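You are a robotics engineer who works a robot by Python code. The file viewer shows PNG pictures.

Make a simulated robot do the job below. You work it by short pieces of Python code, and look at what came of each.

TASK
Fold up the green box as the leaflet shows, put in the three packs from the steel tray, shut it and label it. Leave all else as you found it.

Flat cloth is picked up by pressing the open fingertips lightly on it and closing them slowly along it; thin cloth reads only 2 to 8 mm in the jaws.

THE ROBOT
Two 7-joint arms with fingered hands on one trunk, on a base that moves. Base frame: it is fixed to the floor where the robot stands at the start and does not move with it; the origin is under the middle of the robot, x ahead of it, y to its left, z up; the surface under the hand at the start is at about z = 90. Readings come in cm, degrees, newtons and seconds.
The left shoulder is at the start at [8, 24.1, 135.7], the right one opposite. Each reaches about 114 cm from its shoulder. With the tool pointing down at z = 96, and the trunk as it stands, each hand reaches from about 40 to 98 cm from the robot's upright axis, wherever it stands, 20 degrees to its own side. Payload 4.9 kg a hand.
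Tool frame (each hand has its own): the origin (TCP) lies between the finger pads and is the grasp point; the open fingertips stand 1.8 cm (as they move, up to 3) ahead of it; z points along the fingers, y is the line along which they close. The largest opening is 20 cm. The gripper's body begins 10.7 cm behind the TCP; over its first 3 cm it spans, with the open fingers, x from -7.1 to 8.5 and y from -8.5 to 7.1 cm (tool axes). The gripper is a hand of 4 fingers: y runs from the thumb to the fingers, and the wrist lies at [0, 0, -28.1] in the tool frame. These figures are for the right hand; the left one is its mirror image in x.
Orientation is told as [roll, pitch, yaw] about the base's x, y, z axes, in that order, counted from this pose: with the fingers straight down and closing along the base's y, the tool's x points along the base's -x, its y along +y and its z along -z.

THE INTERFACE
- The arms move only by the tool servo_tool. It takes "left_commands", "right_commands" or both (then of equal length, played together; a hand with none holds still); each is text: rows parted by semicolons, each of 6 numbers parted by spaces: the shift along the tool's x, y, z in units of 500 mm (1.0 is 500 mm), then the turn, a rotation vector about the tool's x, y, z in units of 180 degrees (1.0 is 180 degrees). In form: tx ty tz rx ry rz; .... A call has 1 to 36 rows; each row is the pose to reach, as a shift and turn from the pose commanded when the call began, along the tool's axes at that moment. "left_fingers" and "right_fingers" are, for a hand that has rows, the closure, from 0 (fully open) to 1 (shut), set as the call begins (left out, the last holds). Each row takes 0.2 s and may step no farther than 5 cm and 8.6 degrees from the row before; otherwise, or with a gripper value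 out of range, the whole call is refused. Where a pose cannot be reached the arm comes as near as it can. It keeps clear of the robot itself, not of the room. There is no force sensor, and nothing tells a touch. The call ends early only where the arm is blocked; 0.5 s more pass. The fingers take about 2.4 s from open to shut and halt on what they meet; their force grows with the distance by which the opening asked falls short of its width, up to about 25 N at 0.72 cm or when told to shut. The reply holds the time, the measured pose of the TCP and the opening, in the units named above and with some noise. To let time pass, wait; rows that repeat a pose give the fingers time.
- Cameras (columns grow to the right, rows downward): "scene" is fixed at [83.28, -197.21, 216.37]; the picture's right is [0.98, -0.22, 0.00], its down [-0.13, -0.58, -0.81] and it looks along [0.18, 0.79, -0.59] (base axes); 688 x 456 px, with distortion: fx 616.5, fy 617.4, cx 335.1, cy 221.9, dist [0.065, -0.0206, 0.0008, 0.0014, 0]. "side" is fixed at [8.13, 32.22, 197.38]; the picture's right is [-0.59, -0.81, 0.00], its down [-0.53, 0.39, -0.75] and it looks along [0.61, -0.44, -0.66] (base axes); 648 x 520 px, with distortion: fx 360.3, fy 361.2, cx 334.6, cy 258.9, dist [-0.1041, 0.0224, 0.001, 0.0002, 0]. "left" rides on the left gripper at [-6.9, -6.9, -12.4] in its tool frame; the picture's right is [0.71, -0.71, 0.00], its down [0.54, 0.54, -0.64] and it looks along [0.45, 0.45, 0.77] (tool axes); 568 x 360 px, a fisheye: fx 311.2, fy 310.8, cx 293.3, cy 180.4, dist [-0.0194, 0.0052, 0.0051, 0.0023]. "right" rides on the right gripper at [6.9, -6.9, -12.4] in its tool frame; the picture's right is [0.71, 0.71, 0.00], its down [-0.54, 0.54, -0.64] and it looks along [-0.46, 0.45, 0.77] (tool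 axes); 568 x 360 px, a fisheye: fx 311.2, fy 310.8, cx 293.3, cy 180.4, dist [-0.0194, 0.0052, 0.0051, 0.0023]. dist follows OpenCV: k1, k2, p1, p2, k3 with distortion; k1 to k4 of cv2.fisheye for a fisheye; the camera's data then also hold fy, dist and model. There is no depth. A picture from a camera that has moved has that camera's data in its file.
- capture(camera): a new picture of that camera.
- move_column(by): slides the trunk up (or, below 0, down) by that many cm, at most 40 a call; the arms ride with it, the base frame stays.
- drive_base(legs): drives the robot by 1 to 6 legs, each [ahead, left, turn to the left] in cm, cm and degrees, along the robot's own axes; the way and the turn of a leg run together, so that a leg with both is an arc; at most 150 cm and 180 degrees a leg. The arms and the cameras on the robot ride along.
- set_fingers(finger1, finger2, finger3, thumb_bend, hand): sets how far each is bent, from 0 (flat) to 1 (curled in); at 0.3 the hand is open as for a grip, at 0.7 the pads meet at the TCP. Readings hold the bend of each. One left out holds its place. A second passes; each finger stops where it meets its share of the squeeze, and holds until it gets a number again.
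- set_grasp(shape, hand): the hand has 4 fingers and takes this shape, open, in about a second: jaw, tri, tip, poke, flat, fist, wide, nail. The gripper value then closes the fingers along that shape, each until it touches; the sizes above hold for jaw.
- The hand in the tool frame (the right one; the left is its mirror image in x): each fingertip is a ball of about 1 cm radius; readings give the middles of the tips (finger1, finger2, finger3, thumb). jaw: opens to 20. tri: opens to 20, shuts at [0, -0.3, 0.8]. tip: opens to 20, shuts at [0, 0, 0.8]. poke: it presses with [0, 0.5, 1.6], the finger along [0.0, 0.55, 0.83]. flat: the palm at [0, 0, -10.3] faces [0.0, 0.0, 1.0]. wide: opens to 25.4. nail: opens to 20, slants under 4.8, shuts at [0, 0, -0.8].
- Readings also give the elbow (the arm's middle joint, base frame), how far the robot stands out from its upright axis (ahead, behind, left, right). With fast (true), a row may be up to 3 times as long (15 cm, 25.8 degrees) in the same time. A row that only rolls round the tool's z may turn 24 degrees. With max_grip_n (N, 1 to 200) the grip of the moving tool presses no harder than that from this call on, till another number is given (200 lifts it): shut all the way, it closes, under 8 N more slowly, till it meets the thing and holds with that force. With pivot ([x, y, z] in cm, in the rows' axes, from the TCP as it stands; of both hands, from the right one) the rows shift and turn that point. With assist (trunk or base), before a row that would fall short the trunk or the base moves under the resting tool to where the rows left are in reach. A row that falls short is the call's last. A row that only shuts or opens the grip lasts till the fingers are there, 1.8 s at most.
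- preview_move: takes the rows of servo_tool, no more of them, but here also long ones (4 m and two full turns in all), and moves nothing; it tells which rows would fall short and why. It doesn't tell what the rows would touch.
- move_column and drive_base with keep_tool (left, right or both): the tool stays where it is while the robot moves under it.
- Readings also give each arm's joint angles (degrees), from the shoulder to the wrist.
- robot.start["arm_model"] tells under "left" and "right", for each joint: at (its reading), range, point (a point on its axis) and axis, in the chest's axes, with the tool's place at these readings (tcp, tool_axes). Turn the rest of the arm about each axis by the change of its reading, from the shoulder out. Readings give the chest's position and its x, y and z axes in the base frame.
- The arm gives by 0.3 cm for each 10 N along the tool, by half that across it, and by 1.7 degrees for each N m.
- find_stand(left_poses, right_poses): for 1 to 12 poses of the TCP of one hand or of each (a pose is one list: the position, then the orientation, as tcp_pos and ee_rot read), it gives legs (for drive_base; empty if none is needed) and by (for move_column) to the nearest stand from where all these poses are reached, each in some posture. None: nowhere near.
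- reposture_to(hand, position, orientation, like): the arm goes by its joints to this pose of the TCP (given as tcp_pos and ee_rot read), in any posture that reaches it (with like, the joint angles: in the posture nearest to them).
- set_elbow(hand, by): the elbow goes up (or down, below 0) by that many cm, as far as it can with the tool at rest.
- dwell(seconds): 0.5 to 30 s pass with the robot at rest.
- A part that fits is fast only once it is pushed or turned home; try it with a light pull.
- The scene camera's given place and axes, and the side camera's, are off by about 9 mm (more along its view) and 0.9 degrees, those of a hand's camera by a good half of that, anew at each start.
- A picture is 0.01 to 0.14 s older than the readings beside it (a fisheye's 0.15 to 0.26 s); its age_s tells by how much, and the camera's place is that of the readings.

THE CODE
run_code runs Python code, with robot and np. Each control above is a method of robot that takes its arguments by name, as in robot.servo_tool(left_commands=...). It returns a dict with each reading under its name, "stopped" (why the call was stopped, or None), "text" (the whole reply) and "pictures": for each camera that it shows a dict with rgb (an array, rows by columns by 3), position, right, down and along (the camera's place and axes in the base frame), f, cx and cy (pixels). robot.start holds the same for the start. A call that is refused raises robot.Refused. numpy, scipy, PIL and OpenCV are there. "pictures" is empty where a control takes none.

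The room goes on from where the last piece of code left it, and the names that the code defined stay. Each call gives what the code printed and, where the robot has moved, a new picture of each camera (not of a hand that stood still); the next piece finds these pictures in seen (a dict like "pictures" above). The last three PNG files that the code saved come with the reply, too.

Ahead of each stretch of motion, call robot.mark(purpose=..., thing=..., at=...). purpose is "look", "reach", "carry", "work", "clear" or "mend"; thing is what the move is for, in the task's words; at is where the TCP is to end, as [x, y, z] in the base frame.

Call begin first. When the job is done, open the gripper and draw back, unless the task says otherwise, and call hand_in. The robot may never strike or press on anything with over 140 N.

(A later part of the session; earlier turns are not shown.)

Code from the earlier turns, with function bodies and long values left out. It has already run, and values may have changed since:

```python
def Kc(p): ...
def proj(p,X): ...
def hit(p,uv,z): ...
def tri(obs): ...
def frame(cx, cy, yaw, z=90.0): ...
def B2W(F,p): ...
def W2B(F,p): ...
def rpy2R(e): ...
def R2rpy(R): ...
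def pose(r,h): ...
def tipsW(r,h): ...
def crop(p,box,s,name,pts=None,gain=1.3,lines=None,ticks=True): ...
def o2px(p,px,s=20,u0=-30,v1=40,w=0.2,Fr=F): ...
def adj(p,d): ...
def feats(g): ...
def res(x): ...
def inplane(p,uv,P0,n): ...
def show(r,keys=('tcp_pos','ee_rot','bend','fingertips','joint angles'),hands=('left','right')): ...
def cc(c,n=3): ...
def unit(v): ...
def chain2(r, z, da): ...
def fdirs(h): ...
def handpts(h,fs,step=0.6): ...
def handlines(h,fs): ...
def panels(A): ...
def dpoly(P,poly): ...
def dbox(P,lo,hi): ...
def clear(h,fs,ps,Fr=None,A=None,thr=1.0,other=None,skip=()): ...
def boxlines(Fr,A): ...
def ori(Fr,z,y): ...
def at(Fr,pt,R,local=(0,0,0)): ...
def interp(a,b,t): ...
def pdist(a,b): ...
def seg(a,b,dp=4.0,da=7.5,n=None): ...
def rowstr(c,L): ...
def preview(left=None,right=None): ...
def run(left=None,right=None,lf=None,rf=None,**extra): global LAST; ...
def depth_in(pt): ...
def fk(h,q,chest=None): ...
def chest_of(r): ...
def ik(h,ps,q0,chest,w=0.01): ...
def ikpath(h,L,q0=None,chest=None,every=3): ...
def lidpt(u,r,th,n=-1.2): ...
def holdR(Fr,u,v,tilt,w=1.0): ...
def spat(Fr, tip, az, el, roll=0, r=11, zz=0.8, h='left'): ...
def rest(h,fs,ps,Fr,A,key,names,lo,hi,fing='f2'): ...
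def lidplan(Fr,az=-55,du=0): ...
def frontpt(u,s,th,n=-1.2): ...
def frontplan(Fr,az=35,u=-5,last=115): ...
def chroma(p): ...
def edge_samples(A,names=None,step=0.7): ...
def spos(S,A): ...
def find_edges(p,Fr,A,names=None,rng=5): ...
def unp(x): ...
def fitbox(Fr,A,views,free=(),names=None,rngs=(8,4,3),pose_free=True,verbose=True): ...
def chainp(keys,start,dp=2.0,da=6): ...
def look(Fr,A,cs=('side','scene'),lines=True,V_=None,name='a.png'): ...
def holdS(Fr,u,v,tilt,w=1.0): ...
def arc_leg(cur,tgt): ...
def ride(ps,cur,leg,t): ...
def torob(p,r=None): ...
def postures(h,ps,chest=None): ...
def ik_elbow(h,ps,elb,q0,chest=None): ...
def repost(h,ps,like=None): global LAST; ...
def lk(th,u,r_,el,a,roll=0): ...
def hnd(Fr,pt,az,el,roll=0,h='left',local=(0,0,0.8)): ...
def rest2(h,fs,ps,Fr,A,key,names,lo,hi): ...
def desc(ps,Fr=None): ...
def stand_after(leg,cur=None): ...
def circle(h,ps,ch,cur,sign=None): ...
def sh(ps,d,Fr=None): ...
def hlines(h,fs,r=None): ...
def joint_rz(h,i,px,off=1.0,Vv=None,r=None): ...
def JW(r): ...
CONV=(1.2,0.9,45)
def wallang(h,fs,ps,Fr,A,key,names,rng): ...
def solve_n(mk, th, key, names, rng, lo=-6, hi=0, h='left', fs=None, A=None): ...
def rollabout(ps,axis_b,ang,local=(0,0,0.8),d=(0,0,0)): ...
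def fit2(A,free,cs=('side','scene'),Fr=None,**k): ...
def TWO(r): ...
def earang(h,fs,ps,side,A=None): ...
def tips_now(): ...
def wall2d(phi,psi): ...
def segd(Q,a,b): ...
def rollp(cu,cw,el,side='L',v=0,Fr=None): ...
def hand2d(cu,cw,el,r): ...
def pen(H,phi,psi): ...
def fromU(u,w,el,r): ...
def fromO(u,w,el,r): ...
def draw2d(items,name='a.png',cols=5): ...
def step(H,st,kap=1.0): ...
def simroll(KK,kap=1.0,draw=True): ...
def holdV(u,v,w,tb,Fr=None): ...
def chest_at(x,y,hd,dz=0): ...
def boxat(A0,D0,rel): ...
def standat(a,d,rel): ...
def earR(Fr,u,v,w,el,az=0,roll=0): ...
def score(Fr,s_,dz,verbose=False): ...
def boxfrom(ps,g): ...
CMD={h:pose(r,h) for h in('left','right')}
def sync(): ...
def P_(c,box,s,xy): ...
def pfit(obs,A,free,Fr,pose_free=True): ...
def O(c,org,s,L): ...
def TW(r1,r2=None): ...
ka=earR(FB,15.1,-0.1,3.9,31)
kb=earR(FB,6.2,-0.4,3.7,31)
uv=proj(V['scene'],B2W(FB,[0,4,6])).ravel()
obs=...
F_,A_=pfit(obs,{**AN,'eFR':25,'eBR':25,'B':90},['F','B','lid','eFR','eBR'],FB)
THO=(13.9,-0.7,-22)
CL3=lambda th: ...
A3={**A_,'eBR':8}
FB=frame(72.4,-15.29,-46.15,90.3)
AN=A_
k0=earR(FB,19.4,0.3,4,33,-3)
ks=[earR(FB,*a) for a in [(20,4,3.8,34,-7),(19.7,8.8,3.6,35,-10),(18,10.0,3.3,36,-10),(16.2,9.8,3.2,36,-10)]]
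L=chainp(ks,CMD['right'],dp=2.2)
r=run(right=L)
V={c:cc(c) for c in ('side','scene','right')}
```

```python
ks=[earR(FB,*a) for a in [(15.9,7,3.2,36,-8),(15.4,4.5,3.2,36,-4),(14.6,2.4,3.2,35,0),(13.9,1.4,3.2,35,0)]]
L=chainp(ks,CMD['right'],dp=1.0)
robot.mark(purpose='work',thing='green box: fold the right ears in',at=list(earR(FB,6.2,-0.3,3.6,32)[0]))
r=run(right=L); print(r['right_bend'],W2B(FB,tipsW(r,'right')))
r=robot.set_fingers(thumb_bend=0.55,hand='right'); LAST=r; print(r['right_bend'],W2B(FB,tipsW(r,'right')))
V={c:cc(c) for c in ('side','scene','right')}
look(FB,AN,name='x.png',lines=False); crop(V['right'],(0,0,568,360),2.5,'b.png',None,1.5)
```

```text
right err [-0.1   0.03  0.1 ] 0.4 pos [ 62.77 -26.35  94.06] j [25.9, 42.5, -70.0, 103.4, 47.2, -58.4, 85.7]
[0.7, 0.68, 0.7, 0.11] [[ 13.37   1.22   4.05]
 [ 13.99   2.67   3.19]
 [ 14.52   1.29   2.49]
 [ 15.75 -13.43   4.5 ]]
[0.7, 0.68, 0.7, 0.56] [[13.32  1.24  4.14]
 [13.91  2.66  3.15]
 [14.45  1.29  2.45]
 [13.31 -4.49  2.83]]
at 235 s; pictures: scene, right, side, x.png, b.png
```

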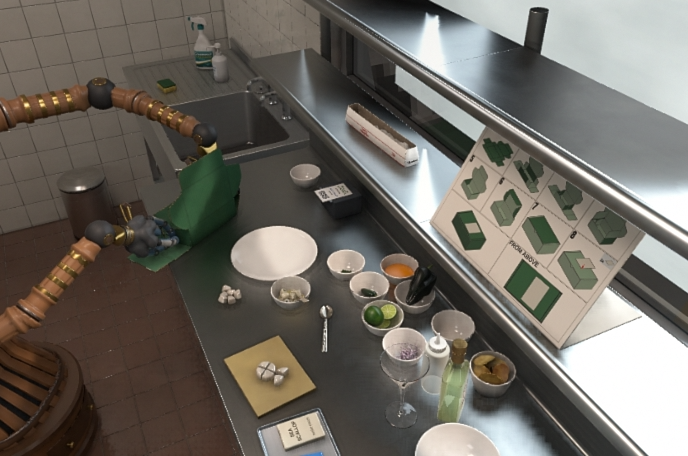

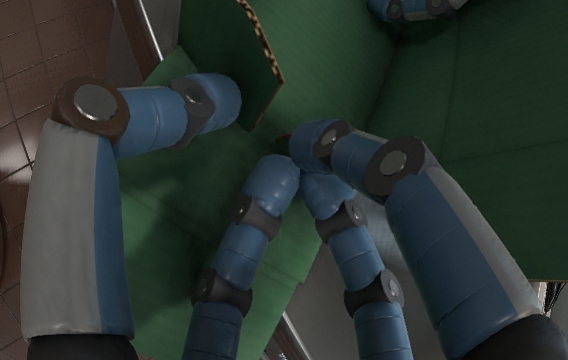

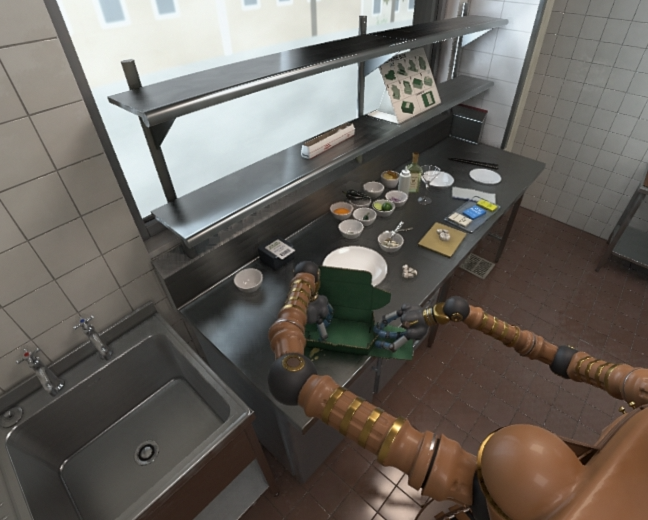

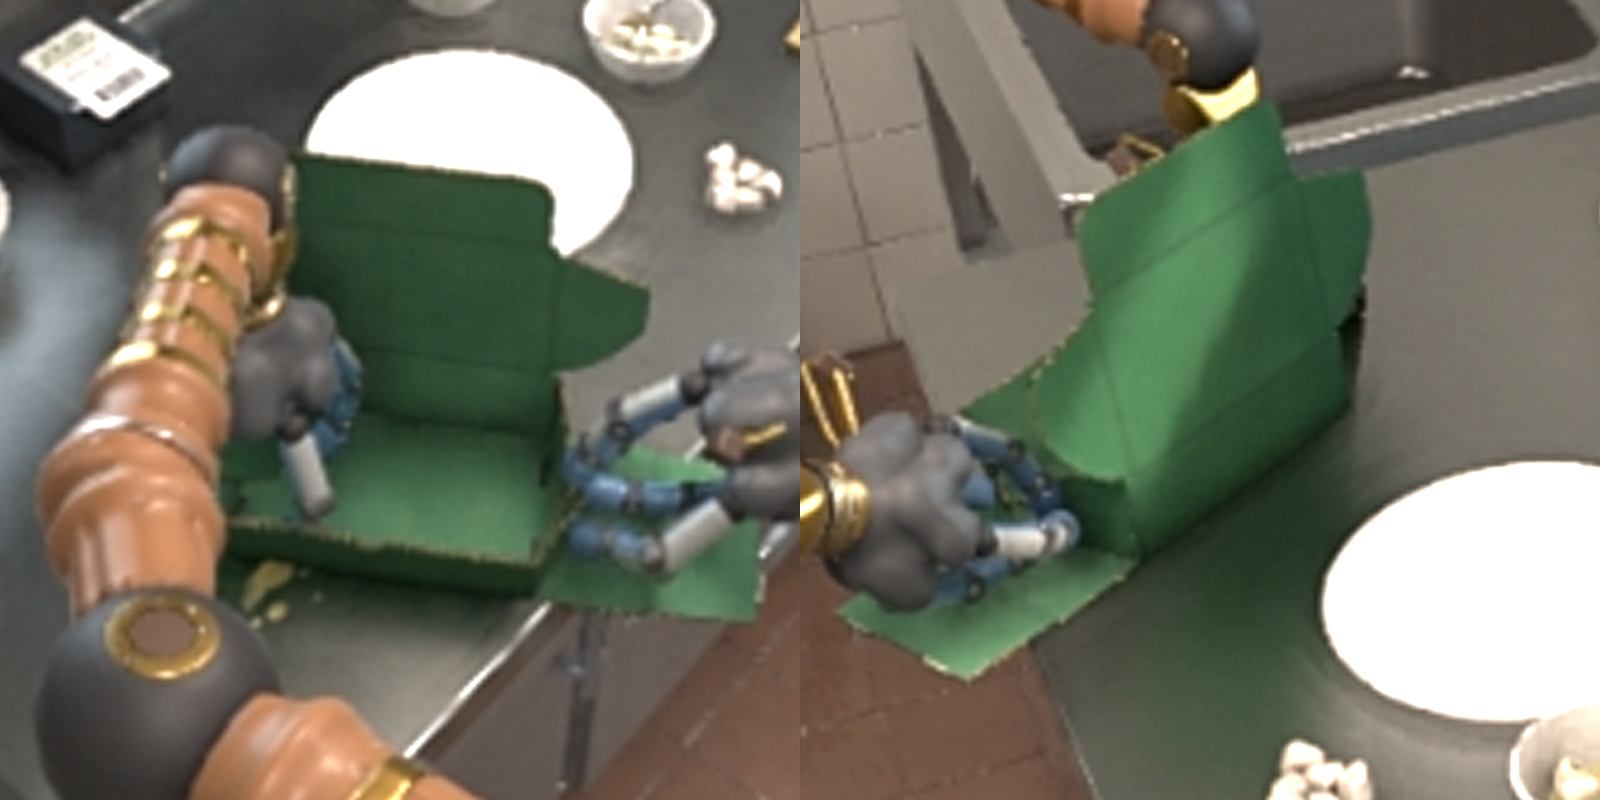

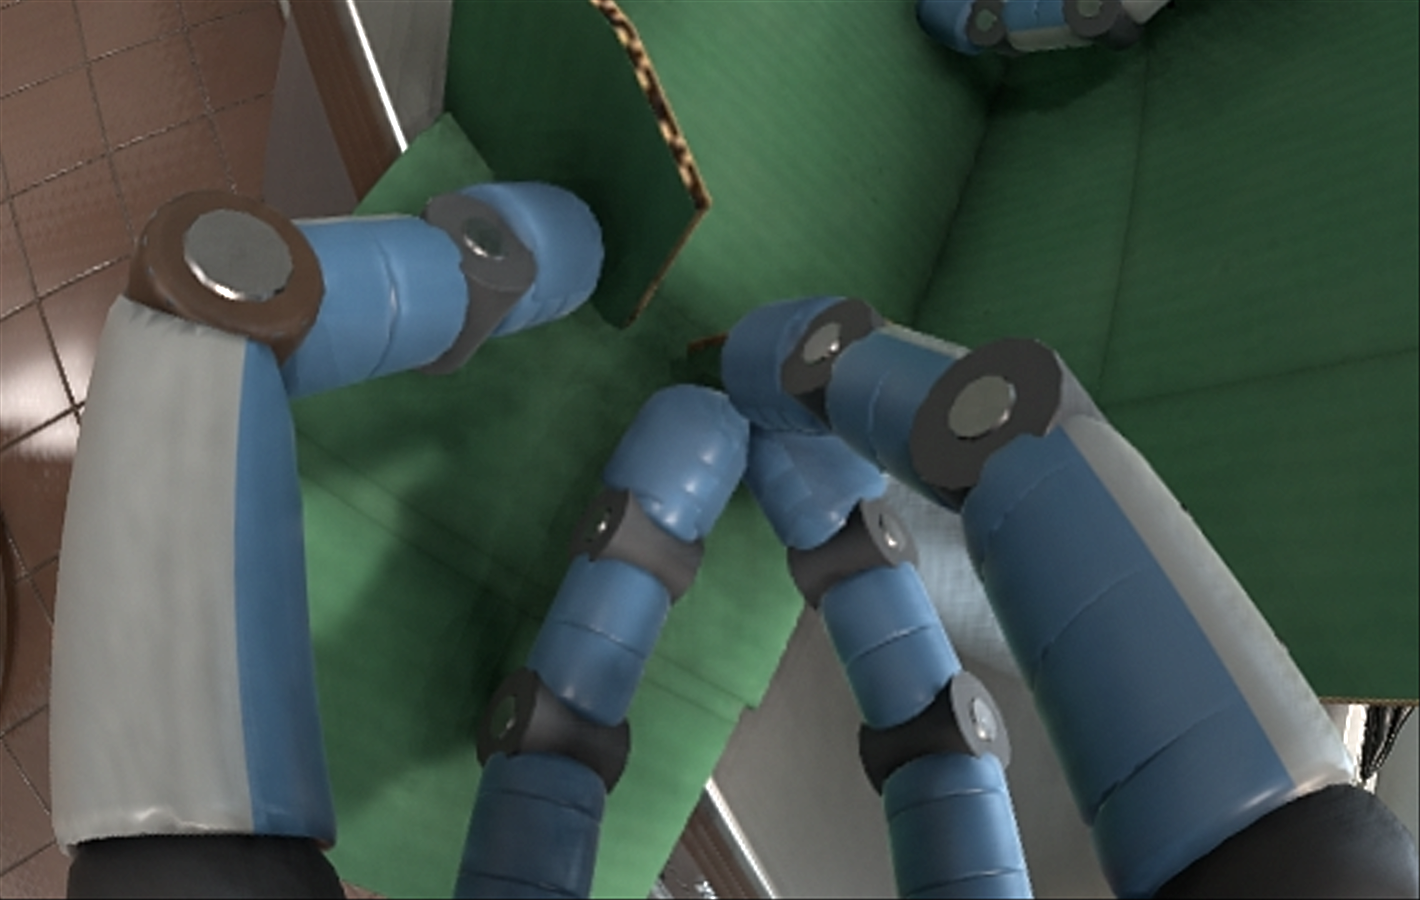

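```python
ka=earR(FB,12.9,0.3,3.3,34); kb=earR(FB,6.3,-0.2,3.6,32)
r=run(right=seg(CMD['right'],ka,n=3)); print(r['right_bend'],W2B(FB,tipsW(r,'right')))
r=robot.set_fingers(thumb_bend=0.655,hand='right'); LAST=r; print(r['right_bend'],W2B(FB,tipsW(r,'right')))
r=run(right=seg(ka,kb,0.9)); print(r['right_bend'],W2B(FB,tipsW(r,'right')))
V={c:cc(c) for c in ('side','scene','right')}
look(FB,AN,name='x.png',lines=False); crop(V['right'],(0,0,568,360),2.5,'b.png',None,1.5)
```

```text
right err [ 0.05 -0.01 -0.04] 0.2 pos [ 62.88 -24.91  94.01] j [24.9, 42.4, -70.3, 103.3, 46.5, -57.1, 86.6]
[0.7, 0.68, 0.7, 0.56] [[12.32  0.28  4.14]
 [12.89  1.7   3.15]
 [13.42  0.32  2.44]
 [12.84 -4.33  3.17]]
[0.7, 0.68, 0.7, 0.62] [[12.34  0.24  4.1 ]
 [12.91  1.67  3.11]
 [13.44  0.29  2.4 ]
 [12.49 -3.6   2.89]]
right err [-0.06  0.17  0.05] 0.3 pos [ 67.17 -19.81  94.37] j [15.5, 45.4, -67.0, 94.8, 45.2, -51.7, 88.5]
[0.7, 0.69, 0.7, 0.69] [[ 5.7  -0.52  4.56]
 [ 6.05  0.83  3.7 ]
 [ 6.71 -0.5   2.79]
 [ 5.71 -3.14  3.3 ]]
at 240 s; pictures: scene, right, side, x.png, b.png
```

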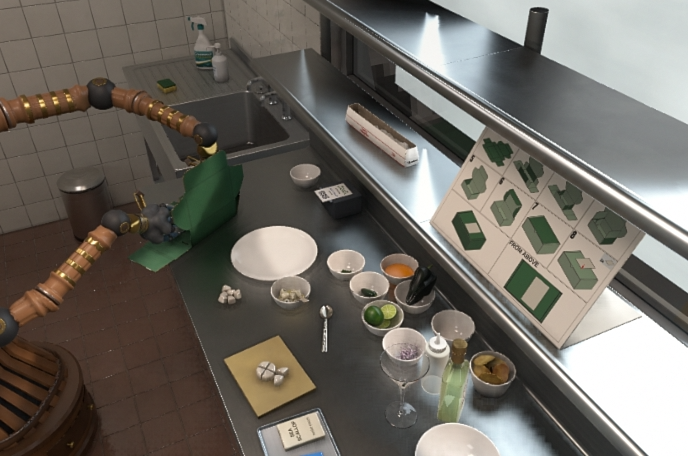

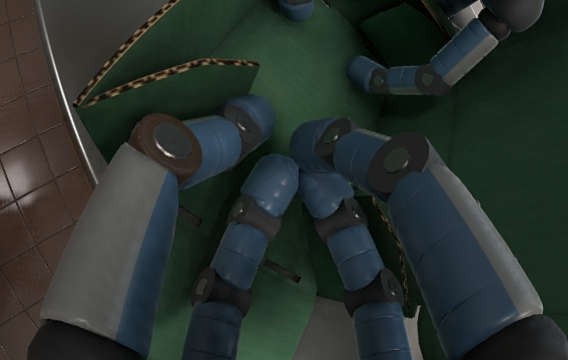

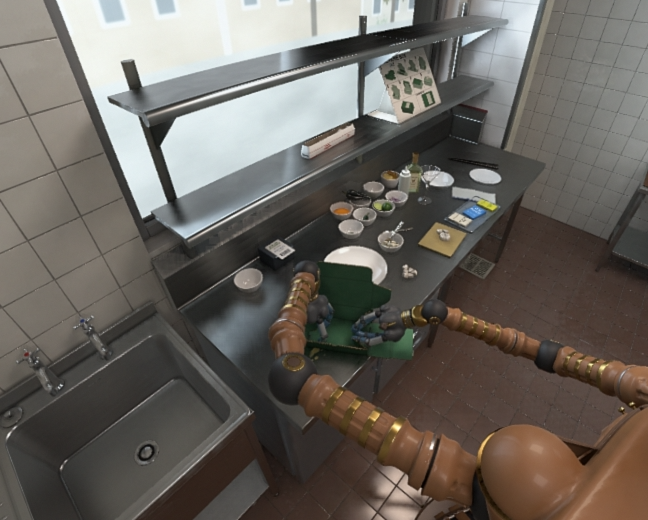

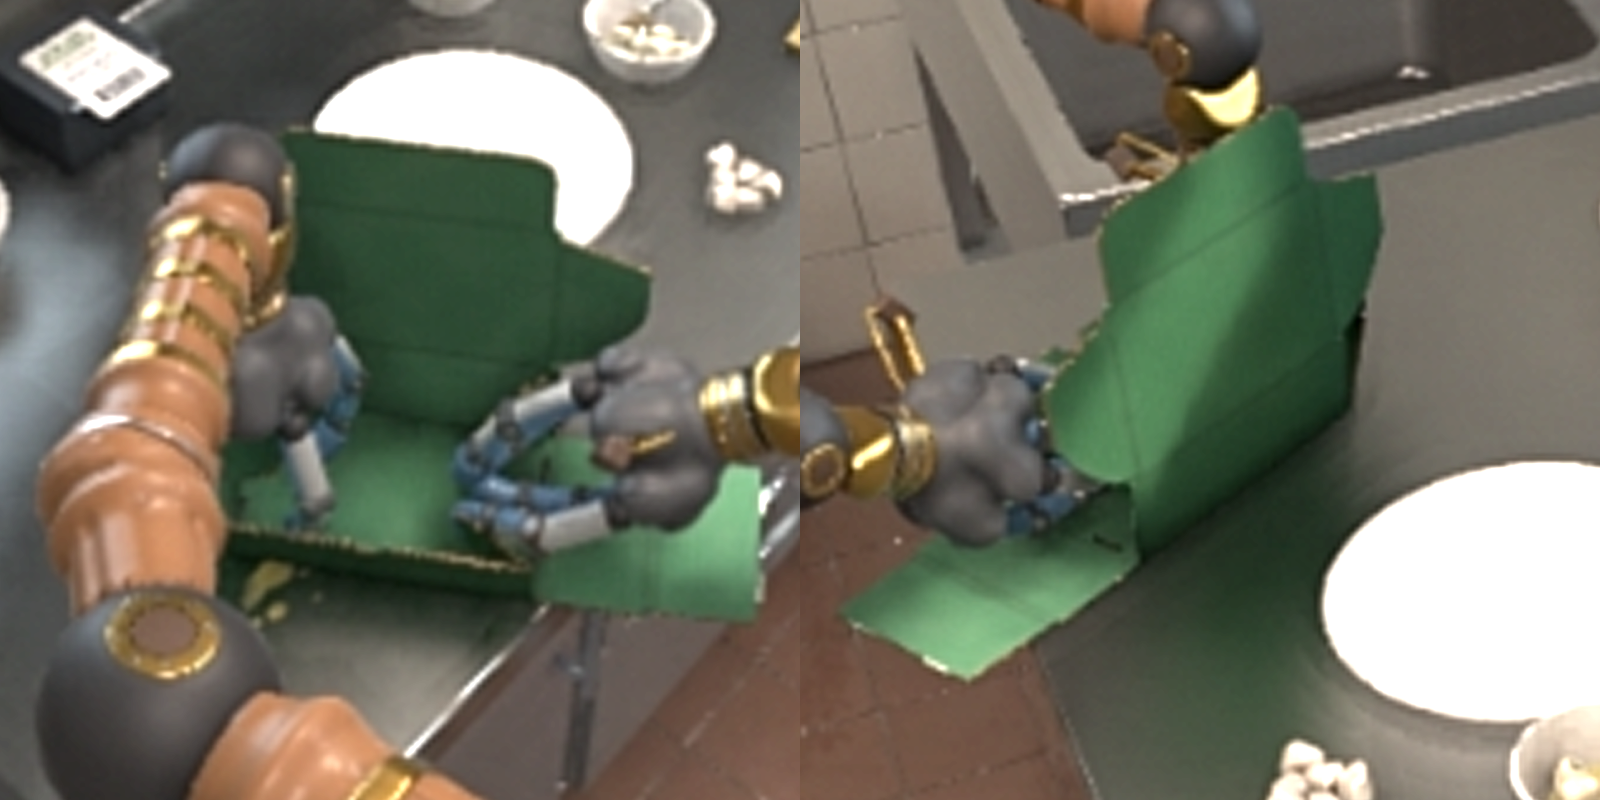

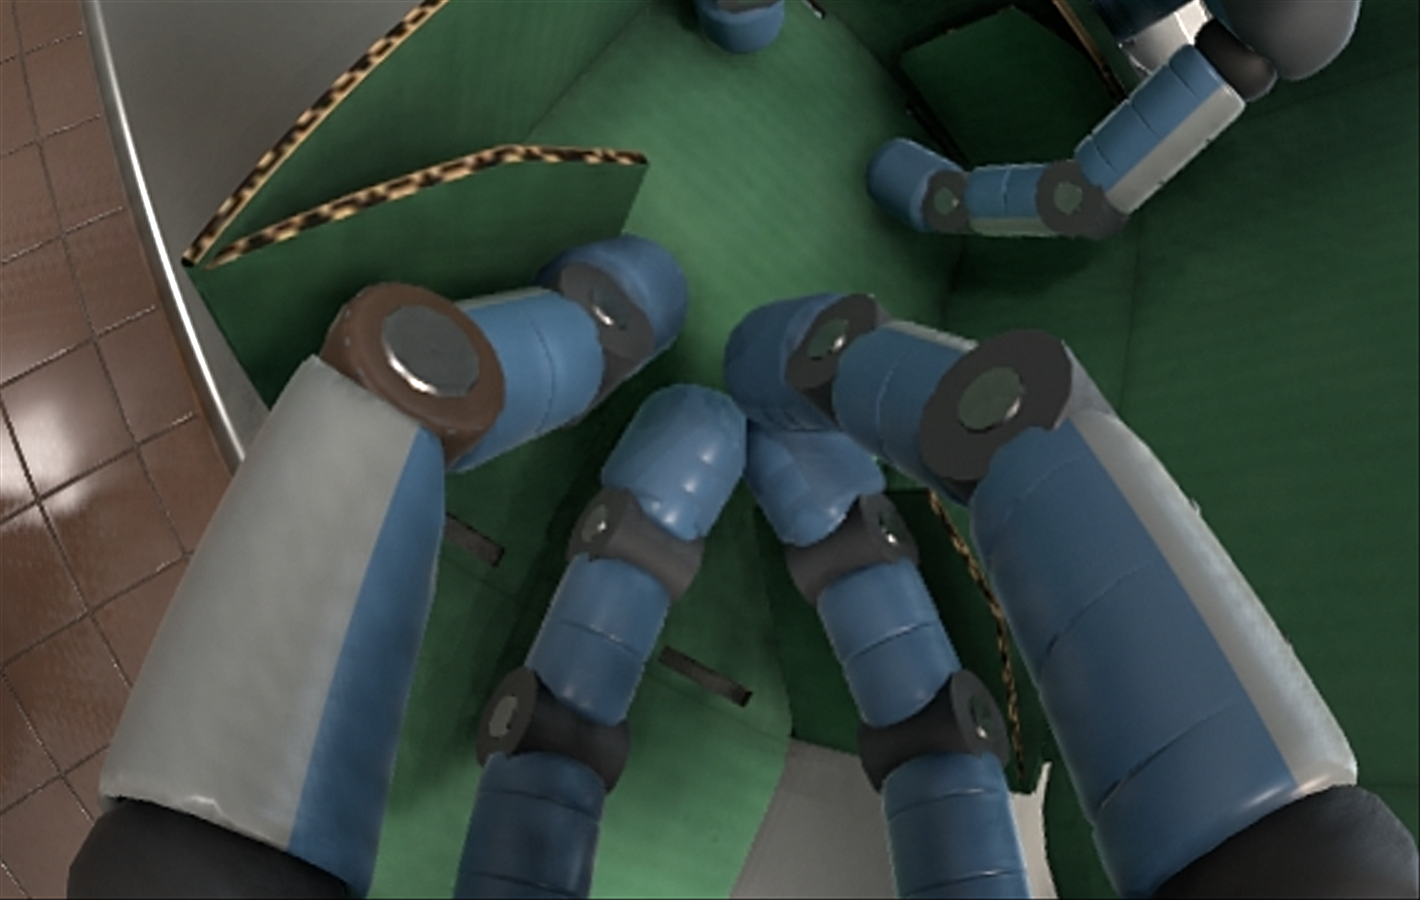

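```python
obs=O('right',(0,0),2.5,[((190,262),('F',2)),((510,150),('eFR',3)),((645,160),('eFR',2)),((1043,765),('B',2)),((930,492),('eBR',2)),((500,558),(0,[10.62,-2.3,0.1])),((668,655),(0,[10.62,2.3,0.1])),((745,698),(0,[10.62,5.15,0.1])),((790,738),('B',1))])
uv=proj(V['side'],B2W(FB,[0,4,6])).ravel(); obs+=O('side',uv-80,800.5/160,[((556,237),('tk',1)),((757,620),('iR',3)),((757,468),('iR',2))])
uv=proj(V['scene'],B2W(FB,[0,4,6])).ravel(); obs+=O('scene',uv-85,800.5/170,[((968-800,678),('iR',2)),((842-800,615),('iR',3)),((1130-800,483),('B',2)),((1108-800,310),('tk',1)),((1308-800,180),('tk',0))])
F_,A_=pfit(obs,{**AN,'eFR':140,'eBR':135,'B':80},['F','B','lid','eFR','eBR'],FB)
crop(V['right'],(0,0,568,360),2.5,'b.png',None,1.8,boxlines(F_,A_))
```

```text
[ 72.43 -15.45 -46.24] {'F': np.float64(71.2), 'B': np.float64(83.8), 'lid': np.float64(6.3), 'eFR': np.float64(146.0), 'eBR': np.float64(131.6)}
[[-0.1, -0.03], [0.25, -0.05], [0.05, -0.06], [-0.02, 0.6], [0.05, 0.09], [0.02, -0.01], [-0.05, -0.07], [0.16, -0.02], [0.12, -0.08], [-0.14, -0.63], [0.02, -0.07], [0.26, 0.04], [-0.01, 0.08], [-0.59, -0.08], [-0.07, -0.07], [0.08, -0.24], [-0.17, -0.15]]
at 240 s; pictures: b.png
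```

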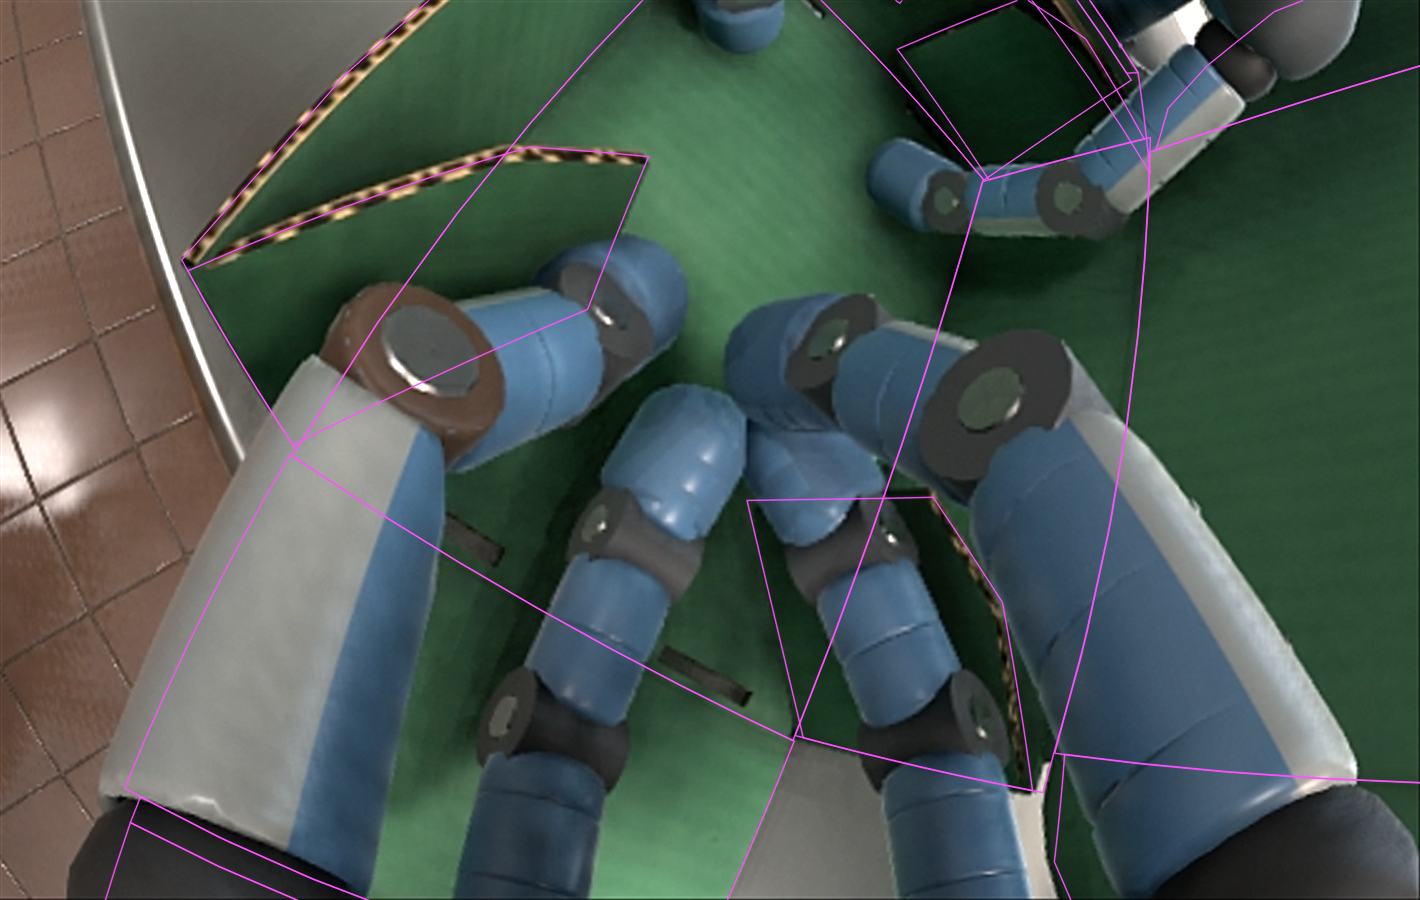

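```python
FB=frame(72.43,-15.38,-46.2,90.3); AN=A_
fsR=[(0.95,0.8,47),(1.35,0.95,44),(0.97,0.8,47),(2.6,1.4,37)]
for w in (3.6,3.0,2.7,2.5):
    print(w,clear('right',fsR,earR(FB,6.3,0.1,w,32),FB,AN,thr=1.0,skip=('eFR','eBR')))
print(desc(CMD['left']), W2B(FB,tipsW(LAST,'left')))
for dv in(0.5,0.7,0.9):
    print(dv,clear('left',[JW(5)]*4,sh(pose(LAST,'left'),[0,dv,0]),FB,{**AN,'F':88,'B':86},thr=1.2,skip=('counter','base','oL','sL','iL')))
```

```text
3.6 {'base': (0.95, 'f2m')}
3.0 {'counter': (0.6, 'f2m'), 'base': (0.35, 'f2m'), 'oR': (0.55, 'f2m')}
2.7 {'counter': (0.3, 'f2m'), 'base': (0.05, 'f2m'), 'oR': (0.25, 'f2m')}
2.5 {'counter': (0.1, 'f2m'), 'base': (-0.15, 'f2m'), 'oR': (0.05, 'f2m')}
tip [-9.8 -0.9  0.2] az -1 el 90 y [0.72 0.69 0.  ] [[ -6.4   -4.35   0.95]
 [ -6.2    2.84   1.01]
 [-13.32   2.88   0.83]
 [-13.43  -4.15   0.84]]
0.5 {'F': (0.03, 'f0p'), 'B': (0.91, 'f1p'), 'lid': (0.42, 'body'), 'dL': (0.42, 'body')}
0.7 {'F': (0.23, 'f0p'), 'B': (0.71, 'f1p'), 'lid': (0.22, 'body'), 'dL': (0.22, 'body')}
0.9 {'F': (0.43, 'f0p'), 'B': (0.51, 'f1p'), 'lid': (0.02, 'body'), 'dL': (0.02, 'body')}
at 240 s; pictures: none, as the robot has not moved
```

```python
kr=earR(FB,6.2,0.1,2.35,32); c0=CMD['left']
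Ll=[c0,c0,c0,sh(c0,[0,0,0.6]),sh(c0,[0,0,1.15]),sh(c0,[0,0.35,1.15]),sh(c0,[0,0.72,1.15]),sh(c0,[0,0.72,0.6]),sh(c0,[0,0.72,0.0])]
robot.mark(purpose='work',thing='green box: hold the ears creased, shift the hold on its floor',at=list(Ll[-1][0]))
r=run(left=Ll,right=seg(CMD['right'],kr,n=3)); print(W2B(FB,tipsW(r,'left')),W2B(FB,tipsW(r,'right')))
V={c:cc(c) for c in ('side','scene','left','right')}
crop(V['right'],(0,0,568,360),2.5,'b.png',None,1.8,boxlines(FB,AN)); crop(V['left'],(0,0,568,360),2.5,'a.png',None,1.8,boxlines(FB,AN))
```

```text
left err [ 0.06 -0.24  0.76] 0.9 pos [79.44 -8.68 92.11] j [44.7, 90.8, -102.7, 68.6, 96.3, -78.2, -51.1]
right err [-0.11 -0.09  0.11] 0.3 pos [ 67.42 -20.3   93.18] j [15.8, 45.0, -67.6, 93.7, 45.6, -50.5, 87.4]
[[ -6.42  -3.78   1.13]
 [ -6.02   3.46   1.16]
 [-13.09   3.64   0.99]
 [-13.28  -3.4    0.93]] [[ 5.77 -0.03  3.23]
 [ 6.35  1.13  2.14]
 [ 6.82 -0.37  1.52]
 [ 5.84 -2.69  2.11]]
at 242 s; pictures: scene, right, left, side, b.png, a.png
```

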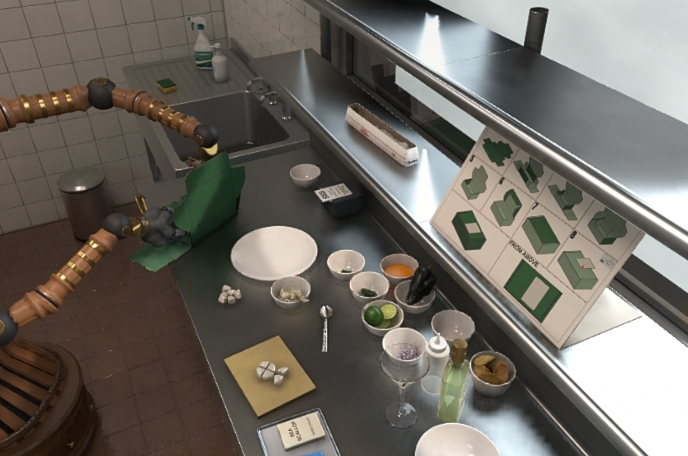

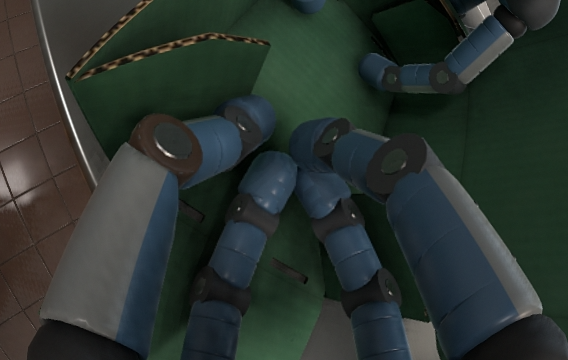

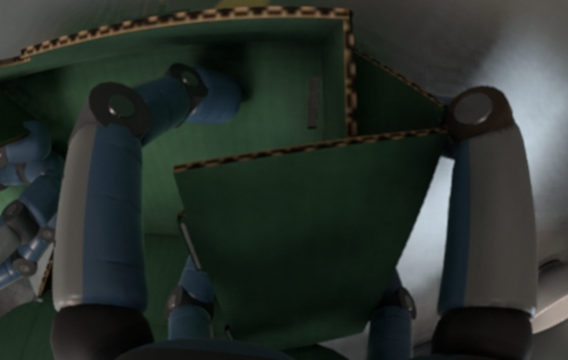

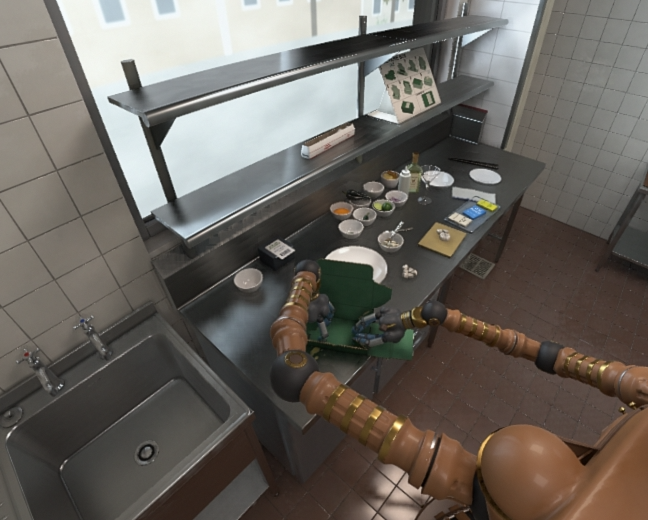

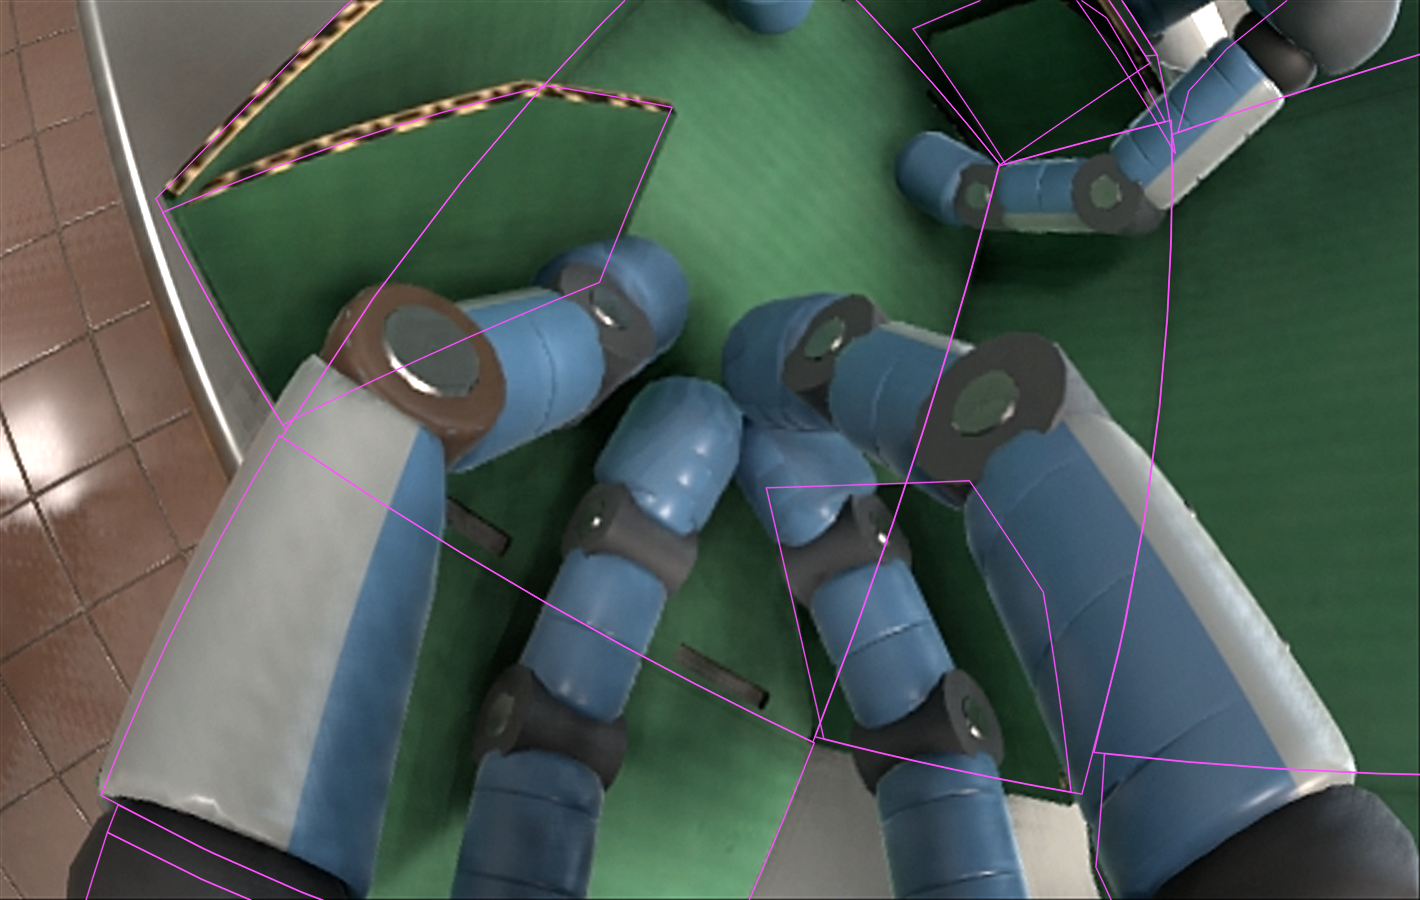

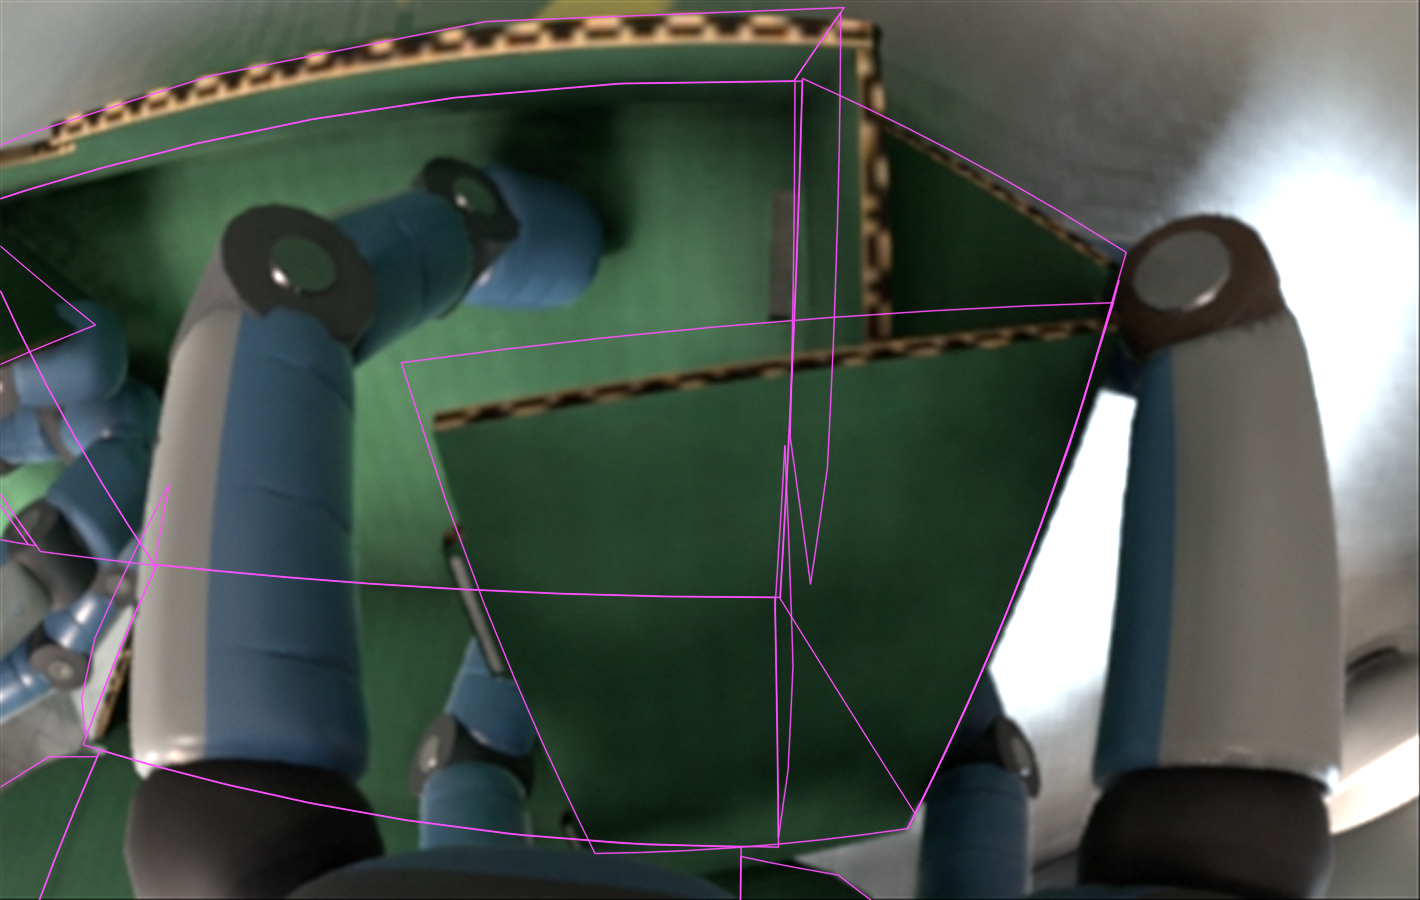

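```python
robot.dwell(seconds=1.5)
ks=[earR(FB,6.8,0.1,3.3,32),earR(FB,12,0.1,3.8,32),earR(FB,16.3,-0.5,4.6,30,4)]
robot.mark(purpose='clear',thing='green box: the right ears',at=list(ks[-1][0]))
r=run(right=chainp(ks,CMD['right'],dp=1.1)); print(W2B(FB,tipsW(r,'right')))
V={c:cc(c) for c in ('side','scene','left','right')}
look(FB,{**AN,'eFR':88,'eBR':80},name='x.png'); crop(V['right'],(0,0,568,360),2.5,'b.png',None,1.8)
```

```text
right err [0.02 0.09 0.  ] 0.2 pos [ 59.81 -26.65  95.3 ] j [31.1, 35.3, -71.8, 111.8, 39.2, -57.8, 89.0]
[[15.67 -0.58  5.45]
 [16.22  0.84  4.53]
 [16.66 -0.54  3.71]
 [15.49 -3.27  4.28]]
at 246 s; pictures: scene, right, left, side, x.png, b.png
```

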